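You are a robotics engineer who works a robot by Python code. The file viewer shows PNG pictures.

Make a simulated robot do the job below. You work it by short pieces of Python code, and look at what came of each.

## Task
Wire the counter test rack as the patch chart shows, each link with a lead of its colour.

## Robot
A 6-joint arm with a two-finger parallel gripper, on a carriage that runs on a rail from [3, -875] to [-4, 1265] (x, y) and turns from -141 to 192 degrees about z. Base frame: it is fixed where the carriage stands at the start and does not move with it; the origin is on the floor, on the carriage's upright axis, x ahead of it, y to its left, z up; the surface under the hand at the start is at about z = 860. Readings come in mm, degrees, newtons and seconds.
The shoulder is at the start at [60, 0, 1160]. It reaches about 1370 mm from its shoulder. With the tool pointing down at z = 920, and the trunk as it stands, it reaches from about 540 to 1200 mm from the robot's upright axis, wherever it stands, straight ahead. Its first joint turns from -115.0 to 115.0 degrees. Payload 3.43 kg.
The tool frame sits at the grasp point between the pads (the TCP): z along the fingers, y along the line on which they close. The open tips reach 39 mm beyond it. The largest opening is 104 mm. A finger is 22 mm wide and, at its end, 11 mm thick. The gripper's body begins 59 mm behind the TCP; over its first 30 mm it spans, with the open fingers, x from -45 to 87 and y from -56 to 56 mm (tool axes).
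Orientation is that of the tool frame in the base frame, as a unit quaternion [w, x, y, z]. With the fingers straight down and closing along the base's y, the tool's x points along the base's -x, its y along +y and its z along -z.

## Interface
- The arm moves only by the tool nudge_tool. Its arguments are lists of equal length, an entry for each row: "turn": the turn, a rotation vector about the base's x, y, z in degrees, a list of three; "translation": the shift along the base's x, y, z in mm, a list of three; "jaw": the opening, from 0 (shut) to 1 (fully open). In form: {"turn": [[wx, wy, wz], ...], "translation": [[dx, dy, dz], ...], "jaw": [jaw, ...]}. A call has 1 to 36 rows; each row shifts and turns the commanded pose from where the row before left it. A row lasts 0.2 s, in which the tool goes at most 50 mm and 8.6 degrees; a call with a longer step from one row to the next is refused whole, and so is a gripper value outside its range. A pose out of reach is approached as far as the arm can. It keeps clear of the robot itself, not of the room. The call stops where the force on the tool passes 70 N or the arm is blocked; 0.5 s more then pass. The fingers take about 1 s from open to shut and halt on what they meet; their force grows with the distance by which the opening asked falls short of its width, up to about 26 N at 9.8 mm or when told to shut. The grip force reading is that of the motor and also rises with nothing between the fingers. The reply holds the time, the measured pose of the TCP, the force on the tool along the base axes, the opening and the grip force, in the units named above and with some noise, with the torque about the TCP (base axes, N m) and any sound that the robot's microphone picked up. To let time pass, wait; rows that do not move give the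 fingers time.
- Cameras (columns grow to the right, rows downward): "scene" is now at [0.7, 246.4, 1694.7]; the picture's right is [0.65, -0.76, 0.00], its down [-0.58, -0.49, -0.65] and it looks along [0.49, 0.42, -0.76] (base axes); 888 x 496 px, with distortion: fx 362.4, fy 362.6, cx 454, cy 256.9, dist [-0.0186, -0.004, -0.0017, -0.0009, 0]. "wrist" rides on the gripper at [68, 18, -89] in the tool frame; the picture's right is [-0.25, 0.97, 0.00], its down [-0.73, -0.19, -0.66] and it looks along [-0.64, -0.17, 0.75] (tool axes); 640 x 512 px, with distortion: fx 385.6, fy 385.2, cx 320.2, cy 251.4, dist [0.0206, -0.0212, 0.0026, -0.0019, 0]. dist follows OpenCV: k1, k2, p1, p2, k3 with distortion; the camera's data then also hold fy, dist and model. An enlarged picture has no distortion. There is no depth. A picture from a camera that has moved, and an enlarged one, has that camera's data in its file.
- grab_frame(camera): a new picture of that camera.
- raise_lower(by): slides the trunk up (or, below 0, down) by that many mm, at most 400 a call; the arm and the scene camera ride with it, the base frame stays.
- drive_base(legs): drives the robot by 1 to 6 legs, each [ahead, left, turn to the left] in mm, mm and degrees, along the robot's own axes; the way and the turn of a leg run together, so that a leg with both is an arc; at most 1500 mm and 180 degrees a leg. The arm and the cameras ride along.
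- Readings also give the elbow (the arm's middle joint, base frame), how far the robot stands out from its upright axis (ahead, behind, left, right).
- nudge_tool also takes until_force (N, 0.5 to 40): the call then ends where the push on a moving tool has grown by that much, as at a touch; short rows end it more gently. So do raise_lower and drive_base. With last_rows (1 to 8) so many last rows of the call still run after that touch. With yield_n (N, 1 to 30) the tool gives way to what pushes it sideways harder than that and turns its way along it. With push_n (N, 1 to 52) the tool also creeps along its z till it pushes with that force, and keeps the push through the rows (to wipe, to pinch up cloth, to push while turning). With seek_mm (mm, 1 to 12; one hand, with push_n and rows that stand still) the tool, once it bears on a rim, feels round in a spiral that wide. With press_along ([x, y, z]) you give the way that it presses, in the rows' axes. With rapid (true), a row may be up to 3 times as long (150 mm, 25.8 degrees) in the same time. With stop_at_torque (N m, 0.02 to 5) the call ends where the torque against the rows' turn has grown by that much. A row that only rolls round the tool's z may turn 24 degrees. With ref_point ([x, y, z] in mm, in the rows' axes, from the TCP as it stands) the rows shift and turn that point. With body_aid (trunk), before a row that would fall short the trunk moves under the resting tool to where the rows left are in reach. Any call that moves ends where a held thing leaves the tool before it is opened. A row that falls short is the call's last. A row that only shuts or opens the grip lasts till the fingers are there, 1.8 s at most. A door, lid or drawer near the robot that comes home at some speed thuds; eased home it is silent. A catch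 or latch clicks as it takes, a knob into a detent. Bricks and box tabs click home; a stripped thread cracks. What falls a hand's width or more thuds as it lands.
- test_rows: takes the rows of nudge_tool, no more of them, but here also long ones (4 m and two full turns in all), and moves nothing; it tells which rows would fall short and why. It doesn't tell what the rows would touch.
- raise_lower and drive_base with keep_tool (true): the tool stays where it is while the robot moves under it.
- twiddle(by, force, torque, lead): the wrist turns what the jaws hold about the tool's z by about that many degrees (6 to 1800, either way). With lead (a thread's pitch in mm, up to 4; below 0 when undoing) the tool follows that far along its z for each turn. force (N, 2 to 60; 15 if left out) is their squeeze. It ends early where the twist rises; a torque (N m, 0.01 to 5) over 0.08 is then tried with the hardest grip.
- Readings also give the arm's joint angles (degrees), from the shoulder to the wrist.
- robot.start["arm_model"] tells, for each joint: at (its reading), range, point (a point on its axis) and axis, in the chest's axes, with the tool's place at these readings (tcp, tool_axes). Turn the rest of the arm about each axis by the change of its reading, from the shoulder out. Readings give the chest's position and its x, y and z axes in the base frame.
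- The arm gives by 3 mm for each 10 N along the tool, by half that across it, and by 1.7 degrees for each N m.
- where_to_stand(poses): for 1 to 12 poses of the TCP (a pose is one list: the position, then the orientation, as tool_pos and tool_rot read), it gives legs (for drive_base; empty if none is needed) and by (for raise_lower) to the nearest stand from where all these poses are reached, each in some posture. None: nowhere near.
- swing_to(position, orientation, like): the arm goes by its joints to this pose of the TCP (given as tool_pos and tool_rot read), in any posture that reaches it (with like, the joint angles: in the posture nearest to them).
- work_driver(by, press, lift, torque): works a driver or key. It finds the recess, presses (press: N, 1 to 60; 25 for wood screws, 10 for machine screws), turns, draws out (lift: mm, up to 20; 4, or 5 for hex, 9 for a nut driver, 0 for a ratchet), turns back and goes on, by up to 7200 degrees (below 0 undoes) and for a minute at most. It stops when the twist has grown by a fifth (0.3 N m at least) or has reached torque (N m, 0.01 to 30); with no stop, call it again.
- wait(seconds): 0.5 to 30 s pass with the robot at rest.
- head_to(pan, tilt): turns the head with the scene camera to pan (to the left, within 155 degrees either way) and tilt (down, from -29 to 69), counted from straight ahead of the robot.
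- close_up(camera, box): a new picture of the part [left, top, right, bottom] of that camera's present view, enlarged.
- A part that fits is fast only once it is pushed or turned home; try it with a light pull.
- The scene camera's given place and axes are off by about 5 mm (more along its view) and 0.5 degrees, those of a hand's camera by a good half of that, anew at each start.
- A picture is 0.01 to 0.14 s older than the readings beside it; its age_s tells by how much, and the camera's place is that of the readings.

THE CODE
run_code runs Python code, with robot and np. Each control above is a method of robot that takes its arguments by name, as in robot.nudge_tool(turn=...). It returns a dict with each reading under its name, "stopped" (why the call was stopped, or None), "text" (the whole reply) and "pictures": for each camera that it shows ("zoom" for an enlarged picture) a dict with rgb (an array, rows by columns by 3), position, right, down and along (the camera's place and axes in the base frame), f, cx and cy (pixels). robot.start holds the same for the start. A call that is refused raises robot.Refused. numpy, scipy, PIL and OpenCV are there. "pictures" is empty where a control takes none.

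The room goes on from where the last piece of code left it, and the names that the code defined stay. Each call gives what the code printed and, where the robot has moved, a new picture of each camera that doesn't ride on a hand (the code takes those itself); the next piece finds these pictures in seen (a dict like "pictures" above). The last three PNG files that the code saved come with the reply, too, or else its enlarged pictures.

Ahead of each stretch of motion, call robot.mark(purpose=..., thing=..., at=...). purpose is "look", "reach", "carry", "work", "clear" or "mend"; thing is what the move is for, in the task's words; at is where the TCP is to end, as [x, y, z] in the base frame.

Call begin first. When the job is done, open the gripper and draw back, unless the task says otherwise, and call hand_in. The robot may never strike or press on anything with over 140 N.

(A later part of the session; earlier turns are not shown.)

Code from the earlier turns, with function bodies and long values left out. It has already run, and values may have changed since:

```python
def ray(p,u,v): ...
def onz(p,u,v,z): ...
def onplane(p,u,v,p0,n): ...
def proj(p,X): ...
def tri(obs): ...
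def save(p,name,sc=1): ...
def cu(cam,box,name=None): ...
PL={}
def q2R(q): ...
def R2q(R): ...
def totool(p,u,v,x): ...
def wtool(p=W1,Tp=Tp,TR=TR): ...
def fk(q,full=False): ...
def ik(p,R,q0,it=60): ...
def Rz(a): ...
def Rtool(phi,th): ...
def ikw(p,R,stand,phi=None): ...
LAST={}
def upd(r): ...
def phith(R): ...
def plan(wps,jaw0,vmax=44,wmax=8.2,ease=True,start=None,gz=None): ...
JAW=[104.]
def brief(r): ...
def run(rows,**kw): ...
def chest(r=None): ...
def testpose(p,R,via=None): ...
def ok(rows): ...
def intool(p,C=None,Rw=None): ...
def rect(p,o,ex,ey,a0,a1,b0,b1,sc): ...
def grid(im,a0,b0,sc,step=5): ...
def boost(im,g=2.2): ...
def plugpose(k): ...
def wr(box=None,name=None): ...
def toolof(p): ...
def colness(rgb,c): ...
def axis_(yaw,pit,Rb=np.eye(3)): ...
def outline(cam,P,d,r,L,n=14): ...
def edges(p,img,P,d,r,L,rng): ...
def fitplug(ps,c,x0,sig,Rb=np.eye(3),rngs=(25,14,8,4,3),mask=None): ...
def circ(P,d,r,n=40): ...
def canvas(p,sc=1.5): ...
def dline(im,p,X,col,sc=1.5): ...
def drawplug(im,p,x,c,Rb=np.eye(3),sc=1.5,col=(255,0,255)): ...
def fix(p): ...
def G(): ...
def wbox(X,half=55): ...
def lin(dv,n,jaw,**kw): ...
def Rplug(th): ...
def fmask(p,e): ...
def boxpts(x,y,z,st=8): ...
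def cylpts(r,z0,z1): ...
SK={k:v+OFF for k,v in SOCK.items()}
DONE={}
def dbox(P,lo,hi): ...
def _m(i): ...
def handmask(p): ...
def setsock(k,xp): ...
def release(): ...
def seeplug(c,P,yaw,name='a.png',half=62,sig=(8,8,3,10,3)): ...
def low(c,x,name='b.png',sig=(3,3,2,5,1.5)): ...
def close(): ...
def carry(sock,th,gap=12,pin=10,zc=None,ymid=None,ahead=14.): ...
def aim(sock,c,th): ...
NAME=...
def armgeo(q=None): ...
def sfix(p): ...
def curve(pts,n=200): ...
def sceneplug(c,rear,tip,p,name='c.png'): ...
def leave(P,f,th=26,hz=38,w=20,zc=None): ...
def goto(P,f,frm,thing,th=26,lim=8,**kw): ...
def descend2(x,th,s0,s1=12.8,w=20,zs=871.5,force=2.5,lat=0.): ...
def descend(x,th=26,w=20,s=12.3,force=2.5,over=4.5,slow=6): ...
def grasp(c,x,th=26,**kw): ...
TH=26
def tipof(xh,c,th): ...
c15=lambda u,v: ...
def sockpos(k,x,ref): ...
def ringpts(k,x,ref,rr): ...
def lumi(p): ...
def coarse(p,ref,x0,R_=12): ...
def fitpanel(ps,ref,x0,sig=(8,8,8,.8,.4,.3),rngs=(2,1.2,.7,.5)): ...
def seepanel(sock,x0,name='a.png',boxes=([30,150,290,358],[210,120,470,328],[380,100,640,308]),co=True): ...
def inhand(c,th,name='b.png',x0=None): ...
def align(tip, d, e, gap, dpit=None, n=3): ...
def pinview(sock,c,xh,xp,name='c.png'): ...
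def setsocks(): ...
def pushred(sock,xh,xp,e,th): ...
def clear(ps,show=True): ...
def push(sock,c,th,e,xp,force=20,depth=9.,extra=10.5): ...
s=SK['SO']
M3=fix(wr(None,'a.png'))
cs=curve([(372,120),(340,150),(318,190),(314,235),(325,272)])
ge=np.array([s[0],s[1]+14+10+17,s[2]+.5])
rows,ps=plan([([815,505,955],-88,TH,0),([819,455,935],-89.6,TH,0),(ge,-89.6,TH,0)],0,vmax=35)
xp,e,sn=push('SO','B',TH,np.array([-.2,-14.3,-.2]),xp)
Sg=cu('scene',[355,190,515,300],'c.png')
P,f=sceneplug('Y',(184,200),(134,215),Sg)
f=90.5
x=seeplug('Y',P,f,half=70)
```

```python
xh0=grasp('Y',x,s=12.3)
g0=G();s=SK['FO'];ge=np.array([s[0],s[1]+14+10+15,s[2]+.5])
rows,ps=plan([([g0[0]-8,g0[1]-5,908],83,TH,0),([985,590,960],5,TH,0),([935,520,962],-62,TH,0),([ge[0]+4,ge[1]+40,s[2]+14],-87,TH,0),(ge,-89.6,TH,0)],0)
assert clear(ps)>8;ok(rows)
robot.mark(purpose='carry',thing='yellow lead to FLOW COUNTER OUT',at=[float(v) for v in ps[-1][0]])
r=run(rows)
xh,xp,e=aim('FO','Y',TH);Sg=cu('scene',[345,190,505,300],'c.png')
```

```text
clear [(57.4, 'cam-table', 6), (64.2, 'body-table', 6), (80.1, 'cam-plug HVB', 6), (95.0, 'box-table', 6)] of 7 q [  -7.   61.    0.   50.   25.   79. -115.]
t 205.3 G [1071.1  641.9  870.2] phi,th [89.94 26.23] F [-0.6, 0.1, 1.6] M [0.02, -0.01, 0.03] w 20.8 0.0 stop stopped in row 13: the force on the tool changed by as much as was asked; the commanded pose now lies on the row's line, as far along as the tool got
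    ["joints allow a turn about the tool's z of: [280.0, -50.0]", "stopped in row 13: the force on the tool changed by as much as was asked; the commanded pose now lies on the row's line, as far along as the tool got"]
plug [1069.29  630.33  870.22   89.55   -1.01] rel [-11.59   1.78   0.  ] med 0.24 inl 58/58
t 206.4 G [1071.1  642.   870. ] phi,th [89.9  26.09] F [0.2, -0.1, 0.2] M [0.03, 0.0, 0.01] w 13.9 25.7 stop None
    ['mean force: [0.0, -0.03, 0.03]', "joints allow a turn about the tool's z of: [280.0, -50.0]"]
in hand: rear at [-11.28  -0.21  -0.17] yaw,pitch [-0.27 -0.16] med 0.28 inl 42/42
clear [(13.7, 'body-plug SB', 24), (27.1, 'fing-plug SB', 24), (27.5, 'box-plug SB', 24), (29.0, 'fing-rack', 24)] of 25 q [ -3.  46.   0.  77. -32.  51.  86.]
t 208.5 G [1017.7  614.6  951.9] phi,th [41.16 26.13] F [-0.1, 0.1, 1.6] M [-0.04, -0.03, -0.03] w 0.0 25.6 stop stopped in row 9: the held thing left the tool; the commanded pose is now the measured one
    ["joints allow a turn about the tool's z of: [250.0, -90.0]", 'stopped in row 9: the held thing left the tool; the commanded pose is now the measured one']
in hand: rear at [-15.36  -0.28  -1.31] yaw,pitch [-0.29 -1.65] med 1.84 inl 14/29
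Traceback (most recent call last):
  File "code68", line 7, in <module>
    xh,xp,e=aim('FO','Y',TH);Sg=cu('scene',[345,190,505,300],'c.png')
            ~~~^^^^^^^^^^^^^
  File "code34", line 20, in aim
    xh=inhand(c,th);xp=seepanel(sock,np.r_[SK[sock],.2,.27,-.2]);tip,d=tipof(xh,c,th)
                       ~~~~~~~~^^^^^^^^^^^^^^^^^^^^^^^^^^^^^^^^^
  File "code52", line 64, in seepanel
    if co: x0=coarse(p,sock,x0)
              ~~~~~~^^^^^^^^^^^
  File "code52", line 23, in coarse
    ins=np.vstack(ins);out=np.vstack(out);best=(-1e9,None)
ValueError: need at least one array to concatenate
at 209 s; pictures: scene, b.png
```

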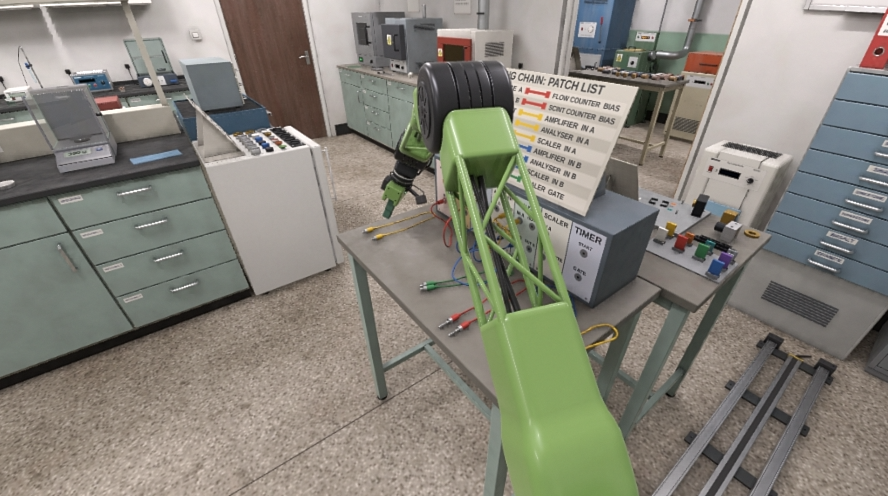

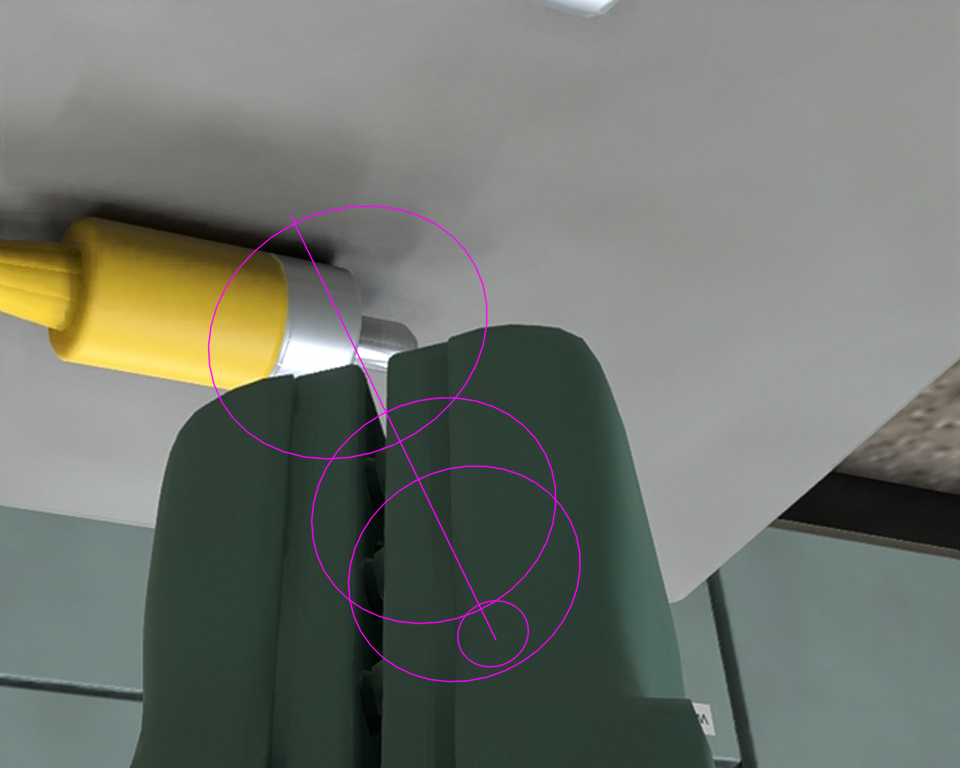

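```python
M4=fix(wr(None,'a.png'));Sg=cu('scene',[345,205,445,265],'c.png')
```

```text
at 209 s; pictures: a.png, c.png
```

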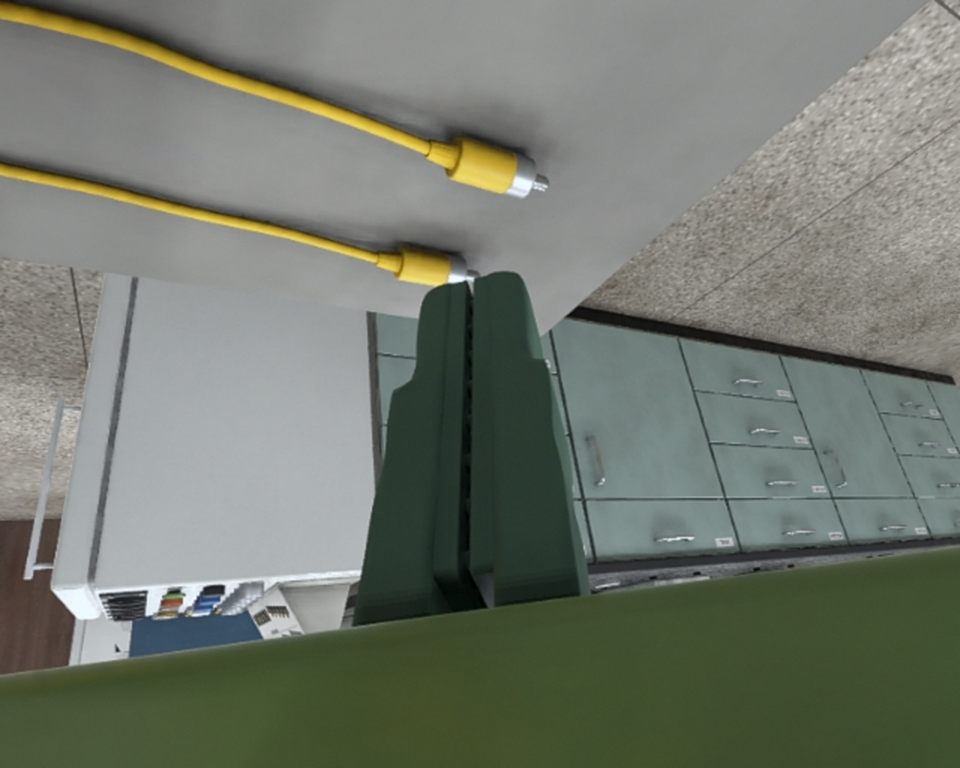

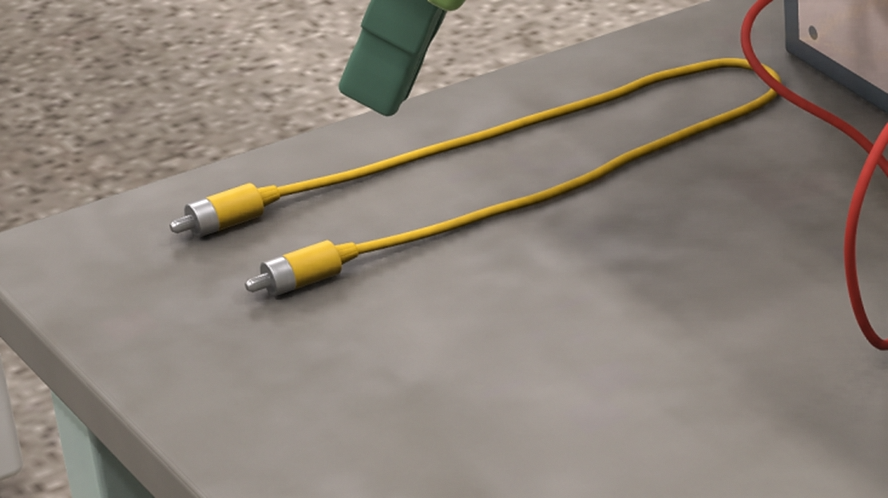

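```python
JAW[0]=0
P=onz(M4,*c15(452,160),870);A=onz(M4,*c15(548,183),870);f=np.degrees(np.arctan2(*(A-P)[[1,0]]));print(P,f)
x=seeplug('Y',P,f,None,half=70)
TH=25
gt=x[:3]+13.3*axis_(x[3],0);gt[2]=905
rows,ps=plan([(gt+[0,0,20],x[3]-10,TH,20),(gt,x[3],TH,20)],20)
assert clear(ps)>8;ok(rows)
robot.mark(purpose='mend',thing='yellow plug that slipped',at=[float(v) for v in ps[-1][0]-[0,0,35]])
r=run(rows)
x=seeplug('Y',x[:3],x[3],half=70)
def close():
    r=run(dict(turn=[[0,0,0]]*3,translation=[[0,0,-1.1],[0,0,-.9],[0,0,0]],jaw=[16.5/104,16.5/104,0]));assert 12.5<r['grip_width']<15.2,r['grip_width'];return r
def grasp(c,x,th=26,**kw):
    descend(x,th,**kw);x2=low(c,x,None)
    f,t=phith(LAST['R']);rel=Rz(f).T@(x2[:3]-G())
    assert -15.5<rel[0]<-10 and abs(rel[1])<3.2 and rel[2]>-1.5,rel
    close();return inhand(c,th)
xh0=grasp('Y',x,TH,s=13.5)
```

```text
[1050.782  631.265  870.   ] 94.02043358426776
plug [1044.25  628.63  875.77   89.86    0.33] med 0.24 inl 57/57
clear [(86.8, 'cam-plug HVB', 7), (94.8, 'cam-table', 7), (100.6, 'body-table', 7), (105.5, 'wrist-rack', 7)] of 8 q [  -6.   57.    0.   54.   24.   78. -116.]
t 210.6 G [1045.8  642.2  904.5] phi,th [89.75 24.75] F [0.1, -1.1, 0.0] M [-0.01, -0.01, -0.02] w 19.8 0.1 stop None
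    ["joints allow a turn about the tool's z of: [280.0, -50.0]"]
plug [1045.74  628.16  871.22   89.49   -1.71] med 0.23 inl 70/70
clear [(59.5, 'cam-table', 6), (65.3, 'body-table', 6), (77.4, 'cam-plug HVB', 6), (95.1, 'box-table', 6)] of 7 q [  -7.   58.    0.   56.   24.   76. -117.]
t 213.7 G [1046.5  642.3  869.3] phi,th [89.6 25. ] F [-0.7, 0.2, -0.1] M [0.0, 0.0, -0.02] w 19.8 0.1 stop stopped in row 13: the force on the tool changed by as much as was asked; the commanded pose now lies on the row's line, as far along as the tool got
    ["joints allow a turn about the tool's z of: [290.0, -50.0]", "stopped in row 13: the force on the tool changed by as much as was asked; the commanded pose now lies on the row's line, as far along as the tool got"]
plug [1046.11  628.32  869.82   89.37   -1.53] rel [-13.94   0.32   0.48] med 0.22 inl 69/69
t 214.5 G [1046.8  642.8  869.6] phi,th [89.66 25.07] F [0.3, 0.3, 3.1] M [0.03, -0.04, 0.01] w 14.0 25.6 stop None
    ["joints allow a turn about the tool's z of: [290.0, -50.0]"]
in hand: rear at [-13.66  -0.22   0.77] yaw,pitch [-0.33 -0.23] med 0.30 inl 43/44
at 215 s; pictures: scene, a.png, b.png
```

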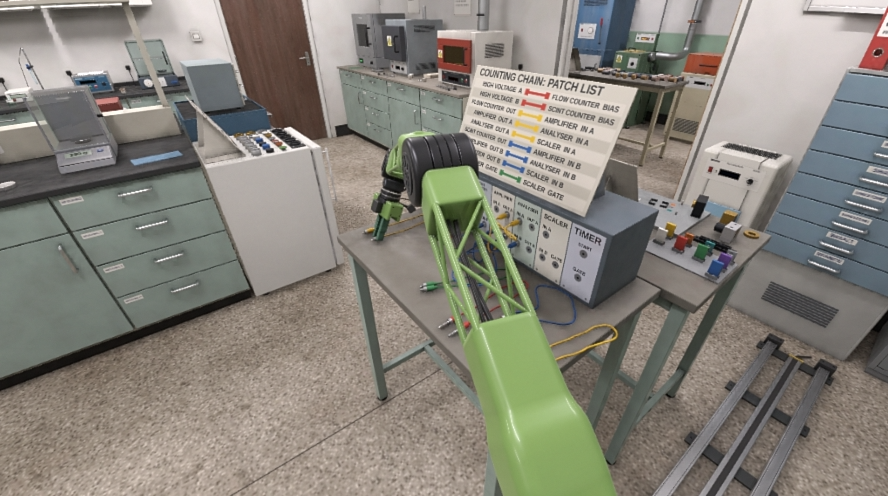

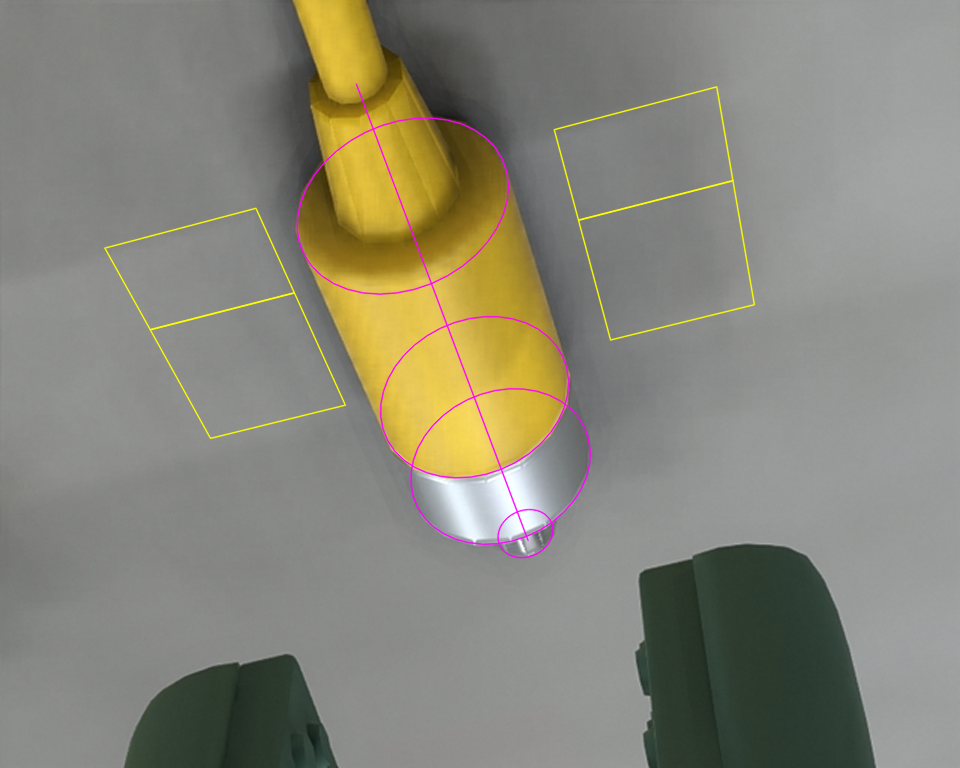

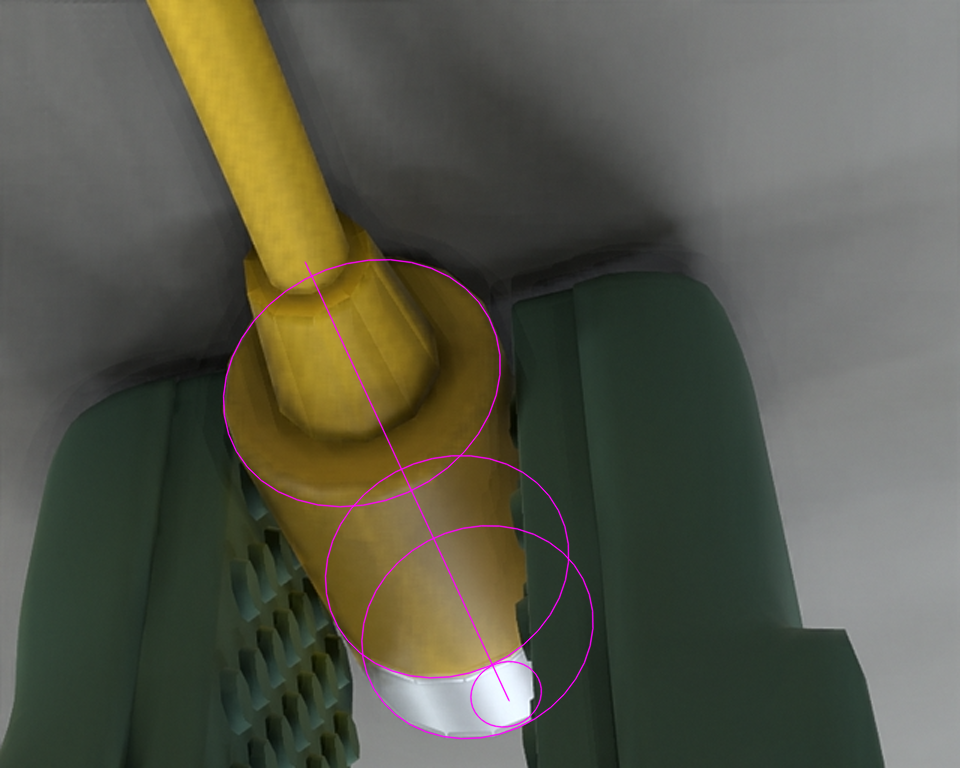

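```python
g0=G()
rows,ps=plan([([g0[0]-5,g0[1]-3,905],86,TH,0),([980,595,958],5,TH,0),([935,520,962],-62,TH,0),([ge[0]+4,ge[1]+40,s[2]+14],-87,TH,0),(ge,-89.6,TH,0)],0,wmax=7,vmax=35)
assert clear(ps)>8;ok(rows)
robot.mark(purpose='carry',thing='yellow lead to FLOW COUNTER OUT',at=[float(v) for v in ps[-1][0]])
r=run(rows);assert not r['stopped']
xh,xp,e=aim('FO','Y',TH);Sg=cu('scene',[345,190,505,300],'c.png')
```

```text
clear [(12.9, 'body-plug SB', 28), (26.5, 'fing-plug SB', 28), (27.1, 'box-plug SB', 28), (28.9, 'fing-rack', 28)] of 29 q [ -3.  46.   0.  76. -30.  51.  85.]
t 217.8 G [983.1 597.3 954.1] phi,th [10.58 25.06] F [-0.6, 0.2, -0.2] M [0.0, 0.01, -0.03] w 0.0 25.4 stop stopped in row 15: the held thing left the tool; the commanded pose is now the measured one
    ["joints allow a turn about the tool's z of: [220.0, -120.0]", 'stopped in row 15: the held thing left the tool; the commanded pose is now the measured one']
Traceback (most recent call last):
  File "code71", line 5, in <module>
    r=run(rows);assert not r['stopped']
                       ^^^^^^^^^^^^^^^^
AssertionError
at 218 s; pictures: scene
```

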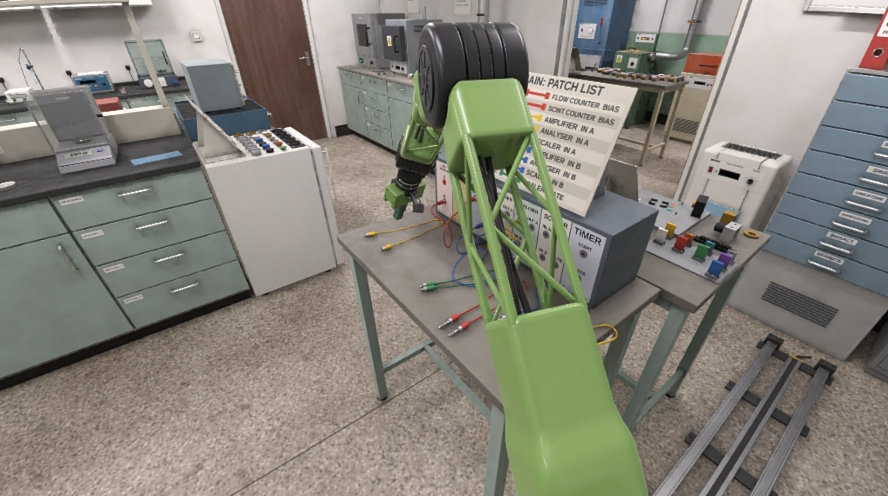

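```python
JAW[0]=0
print(r['text'])
M5=fix(wr(None,'a.png'));Sg=cu('scene',[350,195,470,265],'b.png');Sg2=cu('scene',[415,195,465,235],'c.png')
```

```text
time: 217.8
tool_pos: [975.4, 595.9, 970.9]
tool_rot: [0.216, -0.09, 0.972, 0.02]
wrist_force: [-0.6, 0.2, -0.2]
moment: [0.0, 0.01, -0.03]
grip_width: 0.0
grip_force: 25.4
joint angles: [-5.3, 40.9, 0.0, 84.5, 22.2, 34.6, -46.8]
elbow: [511.6, 716.0, 1394.3]
joints allow a turn about the tool's z of: [220.0, -120.0]
trunk travel left (down, up): [-519.0, 471.0]
robot x, y, heading: [-2.7, 907.0, -25.4]
stands out: [1048.0, 374.0, 587.0, 1875.0]
chest position: [-4.3, 908.8, 904.2]
chest axes: [[0.9037, -0.4282, 0.0004], [0.4282, 0.9037, 0.0], [-0.0004, 0.0002, 1.0]]
head pan, tilt: [-11.9, 33.9]
stopped in row 15: the held thing left the tool; the commanded pose is now the measured one
at 218 s; pictures: a.png, b.png, c.png
```

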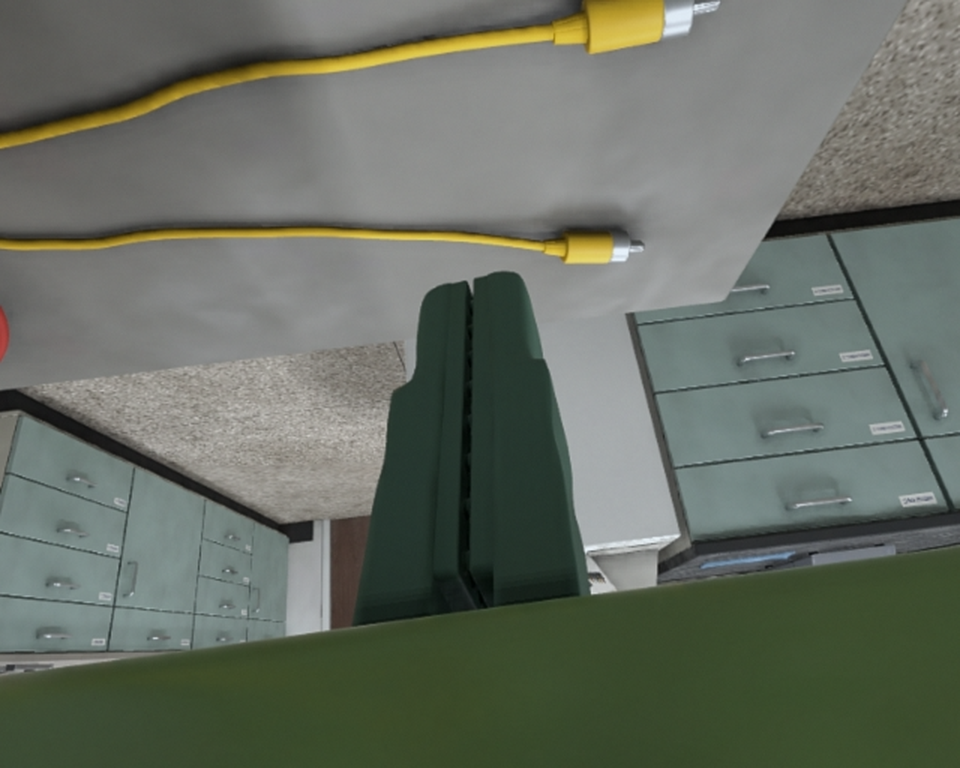

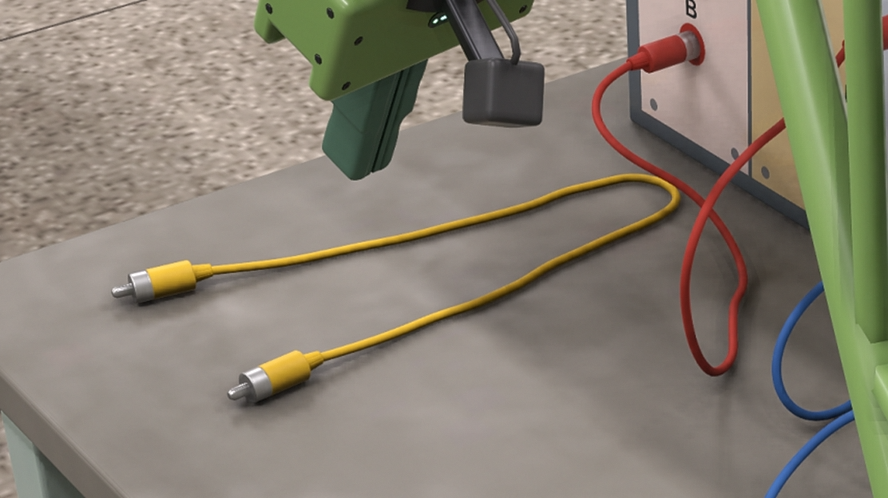

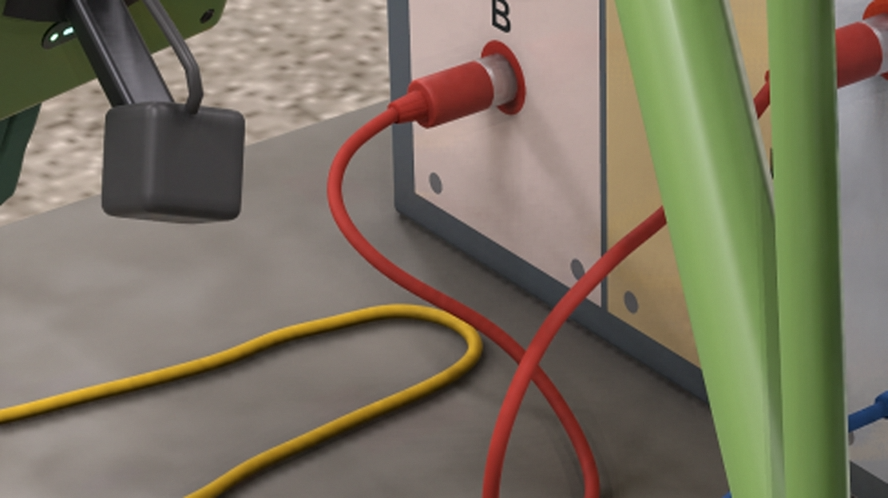

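```python
P=onz(M5,*c15(562,247),871.5);A=onz(M5,*c15(644,246),871.5);f=np.degrees(np.arctan2(*(A-P)[[1,0]]));print(P,f)
P,f2=sceneplug('Y',(192,275),(112,292),Sg);print(sceneplug('Y',(306,364),(229,396),Sg))
P=P+[5,-3,0];f=f2+2
TH=24
gt=P+13.3*axis_(f,0);gt[2]=906
rows,ps=plan([(gt+[-20,-5,30],f-20,TH,20),(gt,f,TH,20)],20)
assert clear(ps)>8;ok(rows)
robot.mark(purpose='mend',thing='yellow lead, other plug',at=[float(v) for v in ps[-1][0]-[0,0,35]])
r=run(rows)
x=seeplug('Y',P,f,half=70)
cs=curve([(600,110),(620,150),(680,185),(720,230),(742,280)])
for u in [(620,175),(700,215),(790,241),(880,238)]:
    o=[tri([(M3,*c15(*u)),(sfix(Sg),*c)]) for c in cs];i=np.argmin([a[1][0] for a in o]);print(u,o[i][0].round(1),round(o[i][1][0],2))
```

```text
[1074.723  636.567  871.5  ] 80.33644858584422
scene plug [1072.6  642.5  870. ] 77.2 36.7
scene plug [973.9 638.4 870. ] 94.0 38.5
(array([973.852, 638.428, 870.   ]), np.float64(93.95603521375106))
clear [(97.8, 'cam-table', 9), (102.6, 'body-table', 9), (103.3, 'cam-plug HVB', 9), (121.9, 'wrist-rack', 9)] of 10 q [  -8.   59.    0.   50.   25.   75. -104.]
t 220.9 G [1081.6  651.3  906.6] phi,th [78.97 23.94] F [-0.5, -0.7, 0.3] M [0.01, -0.01, 0.03] w 20.1 0.0 stop None
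    ["joints allow a turn about the tool's z of: [270.0, -60.0]"]
plug [1077.8   638.87  870.4    78.96   -1.06] med 0.25 inl 70/70
(620, 175) [885.4 475.2 883.9] 10.98
(700, 215) [925.8 441.9 873. ] 0.03
(790, 241) [958.3 444.6 897.3] 0.02
(880, 238) [978.6 467.4 916.9] 0.06
at 221 s; pictures: scene, a.png
```

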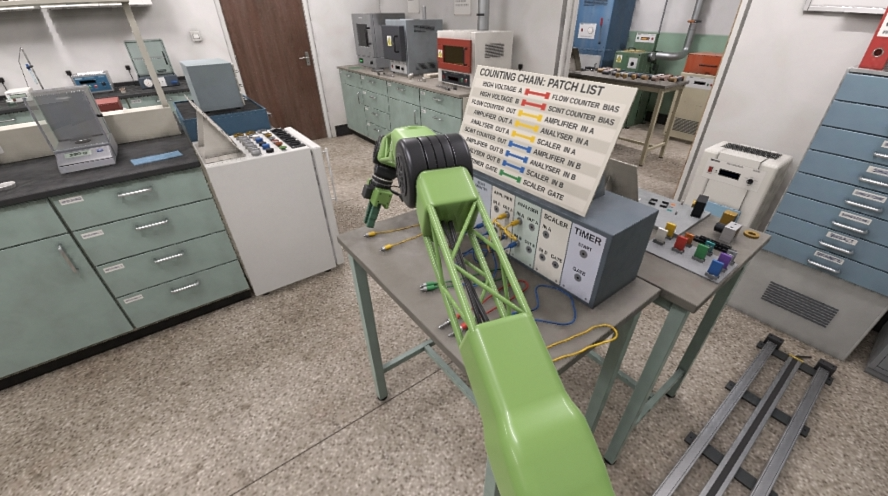

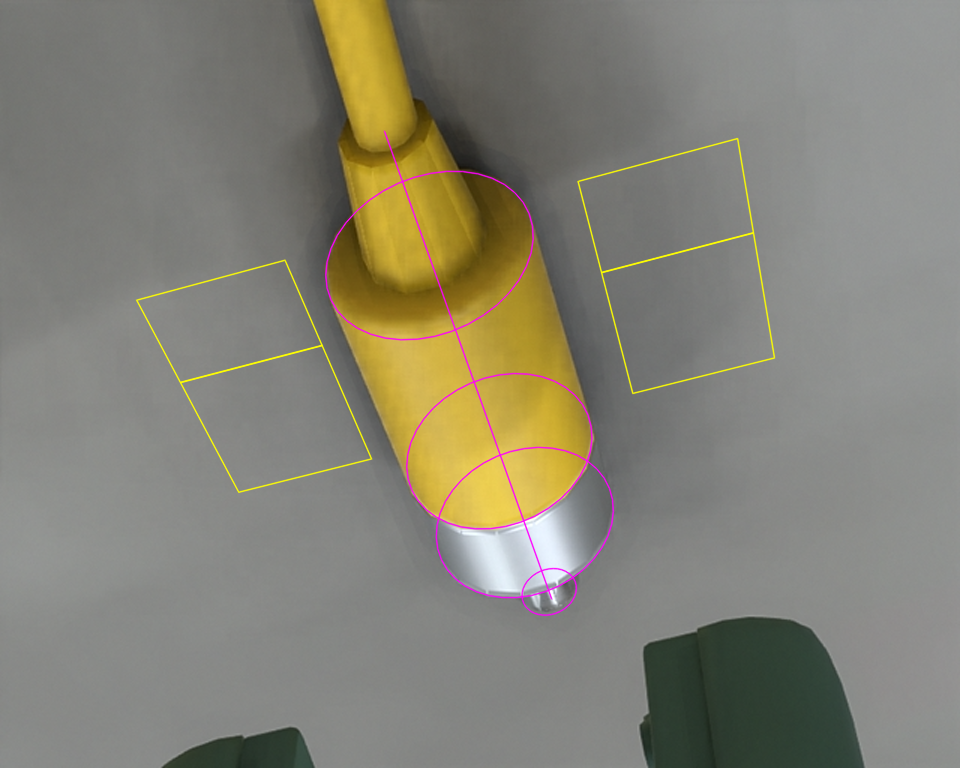

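```python
JC=9.
def close(j=0):
    r=run(dict(turn=[[0,0,0]]*3,translation=[[0,0,-1.1],[0,0,-.9],[0,0,0]],jaw=[16.5/104,16.5/104,j/104]));assert 12.5<r['grip_width']<15.2,r['grip_width'];return r
def grasp(c,x,th=26,j=0,**kw):
    descend(x,th,**kw);x2=low(c,x,None)
    f,t=phith(LAST['R']);rel=Rz(f).T@(x2[:3]-G())
    assert -15.5<rel[0]<-10 and abs(rel[1])<3.2 and rel[2]>-1.5,rel
    close(j);return inhand(c,th,'a.png')
xh0=grasp('Y',x,TH,j=JC,s=13)
g0=G()
rows,ps=plan([([g0[0]-3,g0[1]-3,895],74,TH,JC),([1040,615,912],20,TH,JC)],JC,wmax=7,vmax=35)
rows['jaw']=[JC/104]*len(ps)
assert clear(ps)>8;ok(rows)
robot.mark(purpose='carry',thing='yellow lead to FLOW COUNTER OUT',at=[float(s[0]),float(s[1]+46),float(s[2]+17)])
r=run(rows);assert not r['stopped']
xh=inhand('Y',TH);Sg=cu('scene',[345,190,465,270],'c.png')
```

```text
clear [(61.5, 'cam-table', 7), (66.3, 'body-table', 7), (93.6, 'cam-plug HVB', 7), (95.3, 'box-table', 7)] of 8 q [  -8.   60.    0.   52.   25.   73. -105.]
t 224.2 G [1080.6  653.2  868.4] phi,th [78.81 23.94] F [-0.1, 0.1, 0.3] M [0.03, 0.0, -0.02] w 20.1 0.1 stop stopped in row 14: the force on the tool changed by as much as was asked; the commanded pose now lies on the row's line, as far along as the tool got
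    ["joints allow a turn about the tool's z of: [270.0, -60.0]", "stopped in row 14: the force on the tool changed by as much as was asked; the commanded pose now lies on the row's line, as far along as the tool got"]
plug [1078.74  638.11  868.94   78.69   -1.19] rel [-15.16  -1.15   0.54] med 0.24 inl 70/70
t 225.1 G [1078.1  653.9  870. ] phi,th [78.81 23.94] F [0.0, -0.1, 3.3] M [-0.02, 0.07, -0.03] w 13.9 10.9 stop None
    ["joints allow a turn about the tool's z of: [270.0, -60.0]"]
in hand: rear at [-14.6  -0.2   0.8] yaw,pitch [-0.31  0.73] med 0.25 inl 46/46
clear [(77.3, 'cam-table', 0), (82.0, 'body-table', 0), (98.5, 'cam-plug HVB', 0), (111.0, 'box-table', 0)] of 10 q [ -7.  47.   0.  76.  23.  40. -54.]
t 227.8 G [1041.8  614.8  908.8] phi,th [20.15 24.16] F [-0.8, -0.2, 0.5] M [0.0, -0.02, 0.01] w 13.4 11.3 stop None
    ["joints allow a turn about the tool's z of: [220.0, -110.0]"]
in hand: rear at [-14.71  -0.24   0.9 ] yaw,pitch [-0.3   0.42] med 0.27 inl 41/41
at 228 s; pictures: scene, a.png, b.png, c.png
```

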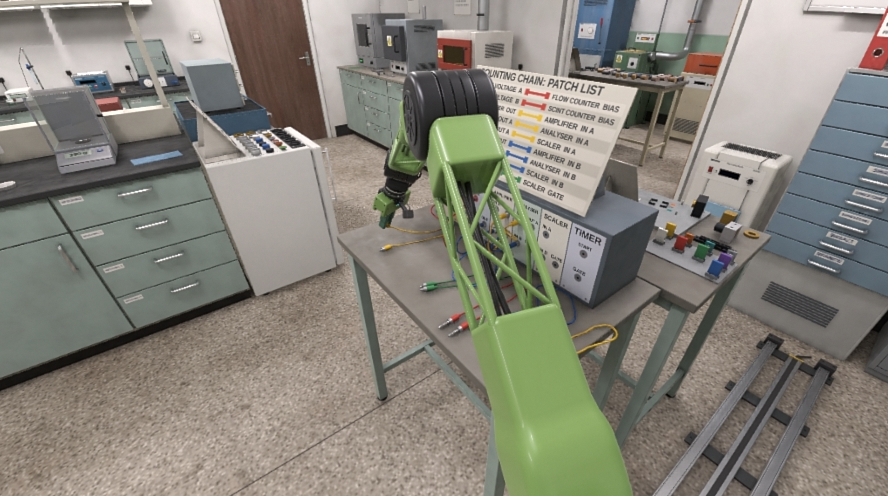

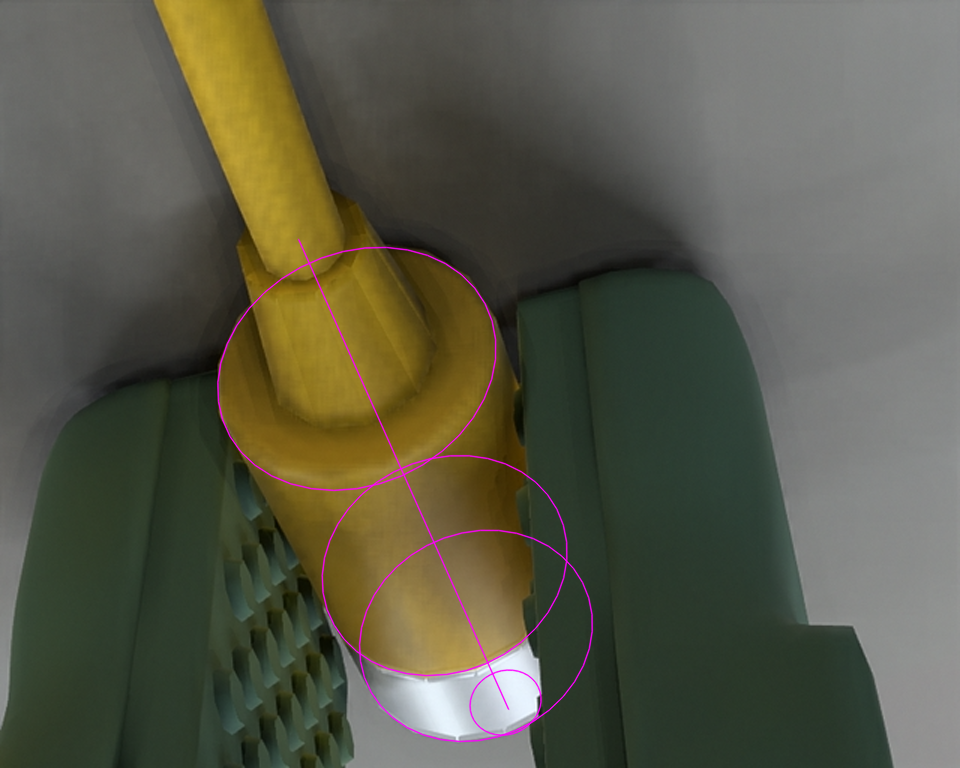

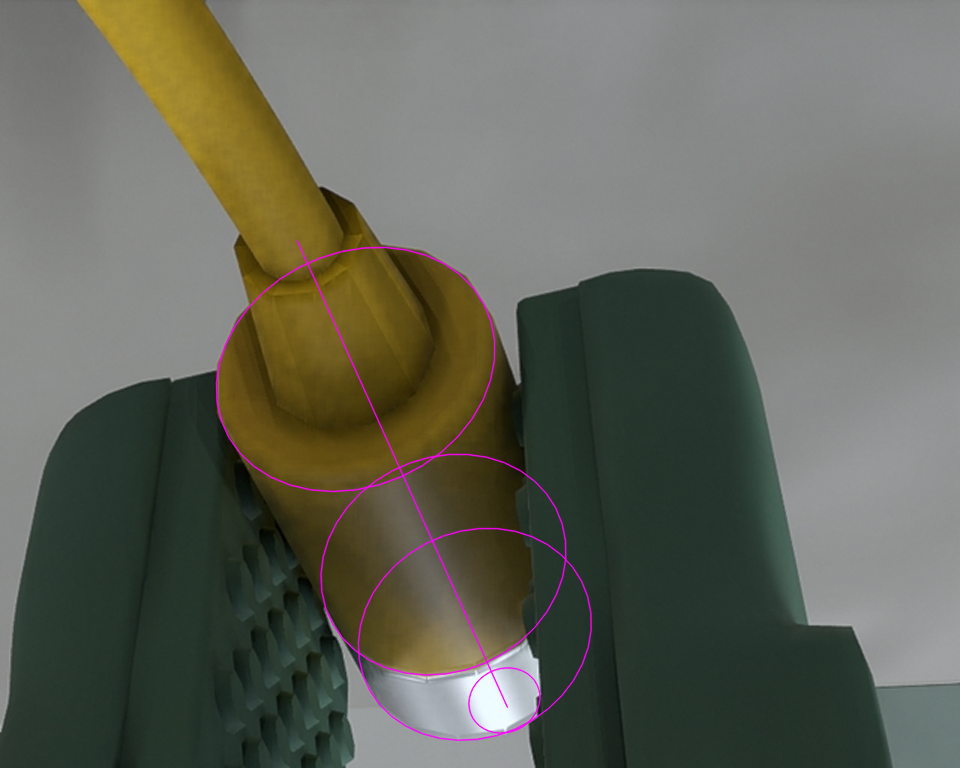

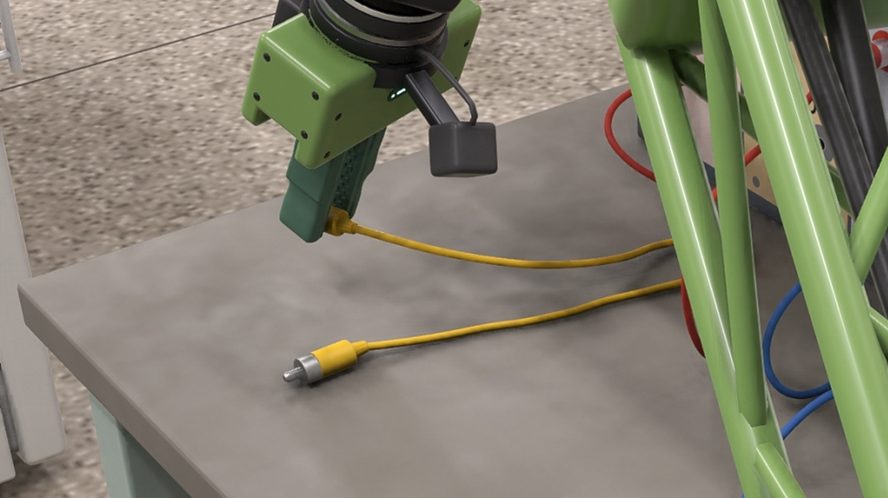

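```python
def fixjaw(rows,j): rows['jaw']=[j/104]*len(rows['jaw']);return rows
ge=np.array([s[0],s[1]+14+10+13,s[2]-.5])
rows,ps=plan([([975,575,932],-35,TH,JC),([932,505,938],-80,TH,JC),([ge[0]+2,ge[1]+35,s[2]+4],-89,TH,JC),(ge,-89.6,TH,JC)],JC,wmax=7.5,vmax=35)
assert clear(ps)>8;ok(fixjaw(rows,JC))
r=run(rows);assert not r['stopped']
xh,xp,e=aim('FO','Y',TH);Sg=cu('scene',[345,190,505,300],'c.png')
Rr=Rtool(-90,TH);print(clear([(np.array([s[0],s[1]+12,s[2]])-18.6*Rr[:,2],Rr)]))
```

```text
clear [(10.6, 'body-plug SB', 17), (24.8, 'fing-plug SB', 17), (25.2, 'box-plug SB', 17), (26.8, 'fing-rack', 17)] of 18 q [ -2.  46.   0.  76. -29.  51.  83.]
t 232.0 G [920.  414.  926.5] phi,th [-89.71  23.92] F [0.0, 0.3, 0.3] M [0.02, 0.01, -0.01] w 14.0 11.6 stop None
    ["joints allow a turn about the tool's z of: [90.0, -250.0]"]
in hand: rear at [-14.92  -0.31   0.99] yaw,pitch [-0.29 -0.87] med 0.27 inl 40/41
panel [920.47 381.61 925.81   0.26   0.22   0.02] SO:30/0.04 AIB:27/0.06 s2+:20/0.17 s2-:20/0.16 s3+:20/0.17 FO:10/0.08 s1+:20/0.23 s2+:20/0.20 HVB:18/0.04 s0-:20/0.19 s1+:20/0.23
socket - tip [ 0.87 -9.73 -1.08] dir [ 0.    -1.    -0.017]
clear [(1.1, 'body-plug SB', 0), (2.0, 'fing-rack', 0), (4.2, 'box-rack', 0), (16.0, 'fing-plug SB', 0)] of 1 q [ -1.  47.   0.  74. -28.  52.  82.]
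1.1
at 232 s; pictures: scene, b.png, a.png, c.png
```

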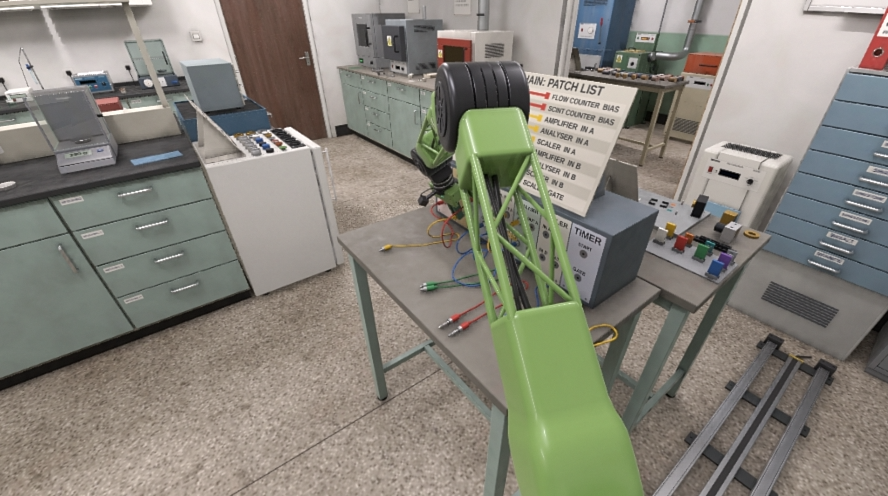

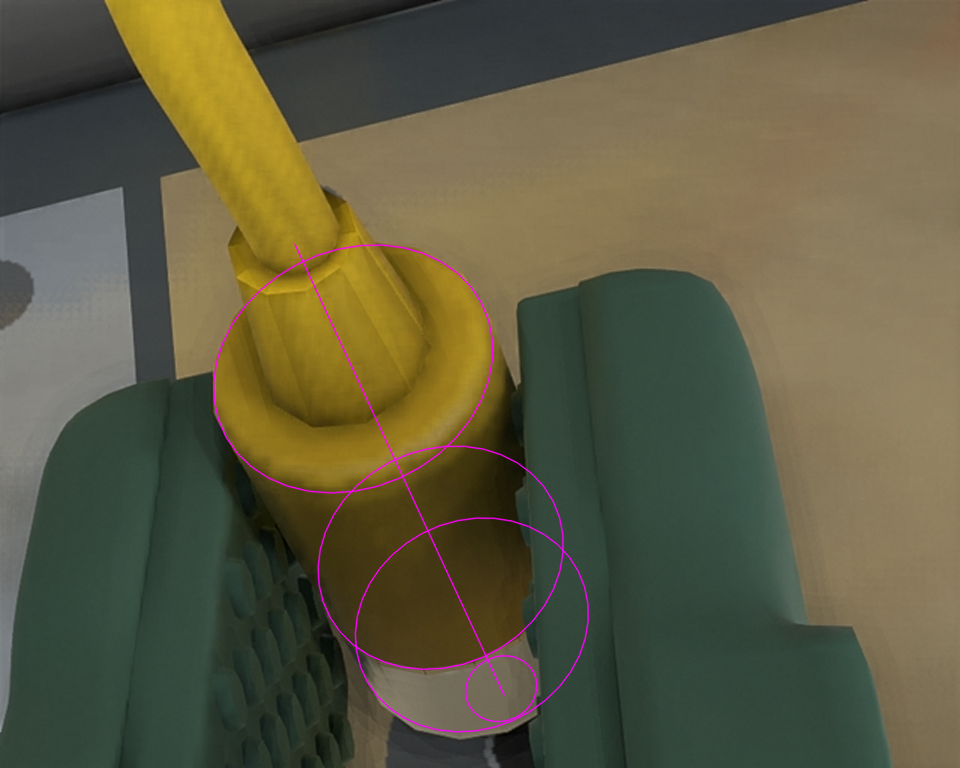

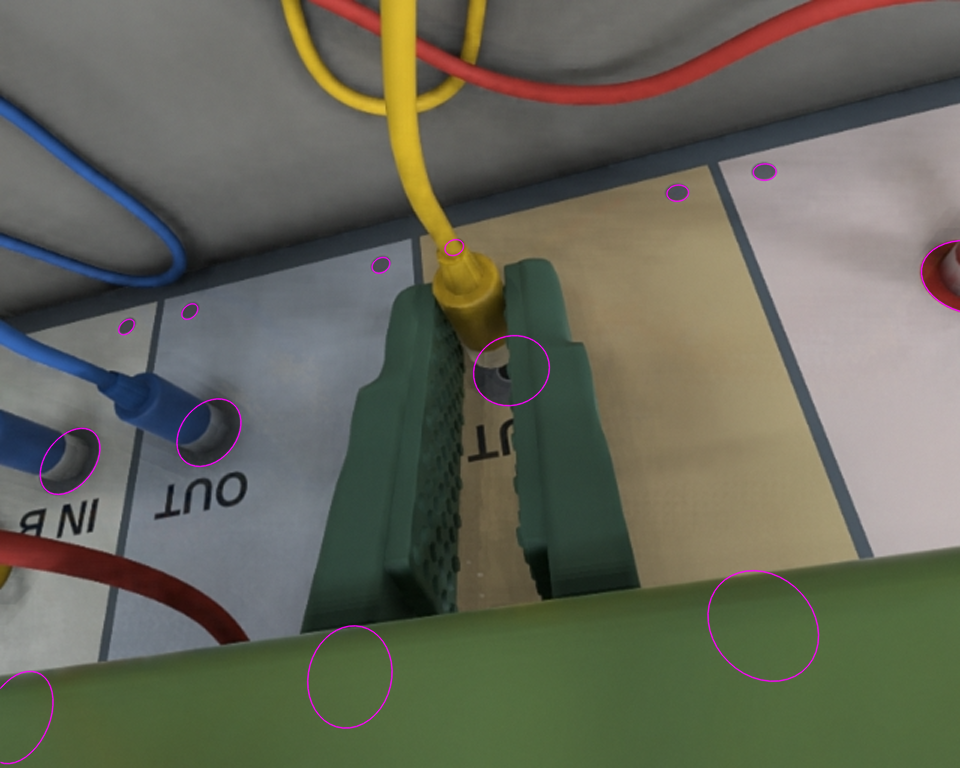

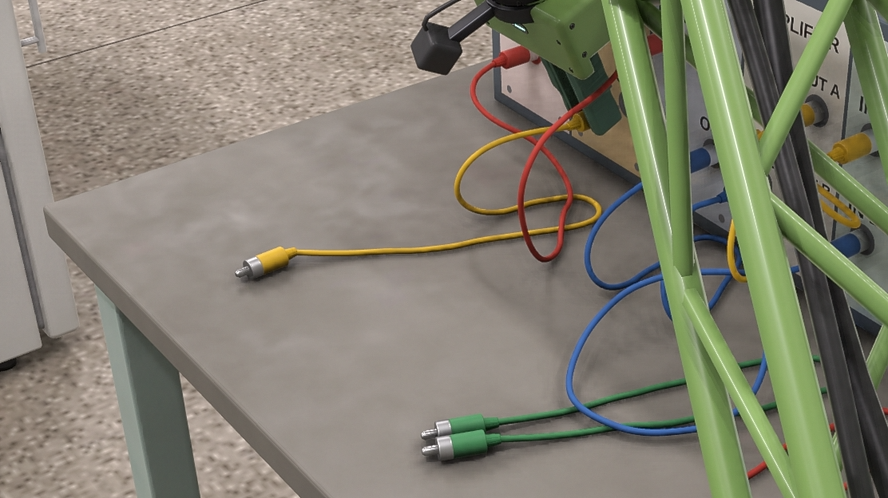

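```python
def push(sock,c,th,e,xp,force=20,depth=9.,extra=10.5):
    gap=-e[1];a=max(gap-3.,1.)
    tr=[[e[0]*.5,-a*.3,e[2]*.5],[e[0]*.4,-a*.4,e[2]*.4],[e[0]*.1,-a*.3,e[2]*.1]]
    rest=gap-a+depth+extra;n=int(np.ceil(rest/1.8))
    tr+=[[.005*rest/n,-rest/n,0]]*n
    jw=[JAW[0]/104]*4+[0]*(len(tr)-4)
    robot.mark(purpose='work',thing='plug lead into '+NAME[sock],at=[float(v) for v in LAST['p']+e+[0,-depth,0]])
    r=run(dict(turn=[[0,0,0]]*len(tr),translation=[[float(v) for v in t] for t in tr],jaw=jw),until_force=force)
    xh=inhand(c,th,None);xp=seepanel(sock,xp);tip,d=tipof(xh,c,th);e=xp[:3]-tip
    print('socket - tip',e.round(2),'SNAP' if 'snap' in r['text'] else 'no snap')
    return xp,e,'snap' in r['text']
xp,e,sn=push('FO','Y',TH,e+[0,0,.2],xp);Sg=cu('scene',[355,200,485,285],'c.png')
```

```text
t 235.4 G [920.  395.6 927.1] phi,th [-89.75  23.26] F [-1.0, 17.5, -3.0] M [0.38, -0.01, -0.03] w 13.7 25.7 stop None
    ["joints allow a turn about the tool's z of: [90.0, -250.0]", 'heard: snap']
in hand: rear at [-14.96  -0.23   1.05] yaw,pitch [-0.28 -0.02] med 0.23 inl 42/42
panel [919.56 381.41 927.17   0.25   0.19   0.06] SO:30/0.05 s2+:15/0.20 s2-:20/0.14 s3+:20/0.15 s1-:5/0.32 s2+:20/0.20 s1+:11/0.05
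socket - tip [-0.16  8.45 -0.68] SNAP
at 235 s; pictures: scene, a.png, c.png
```

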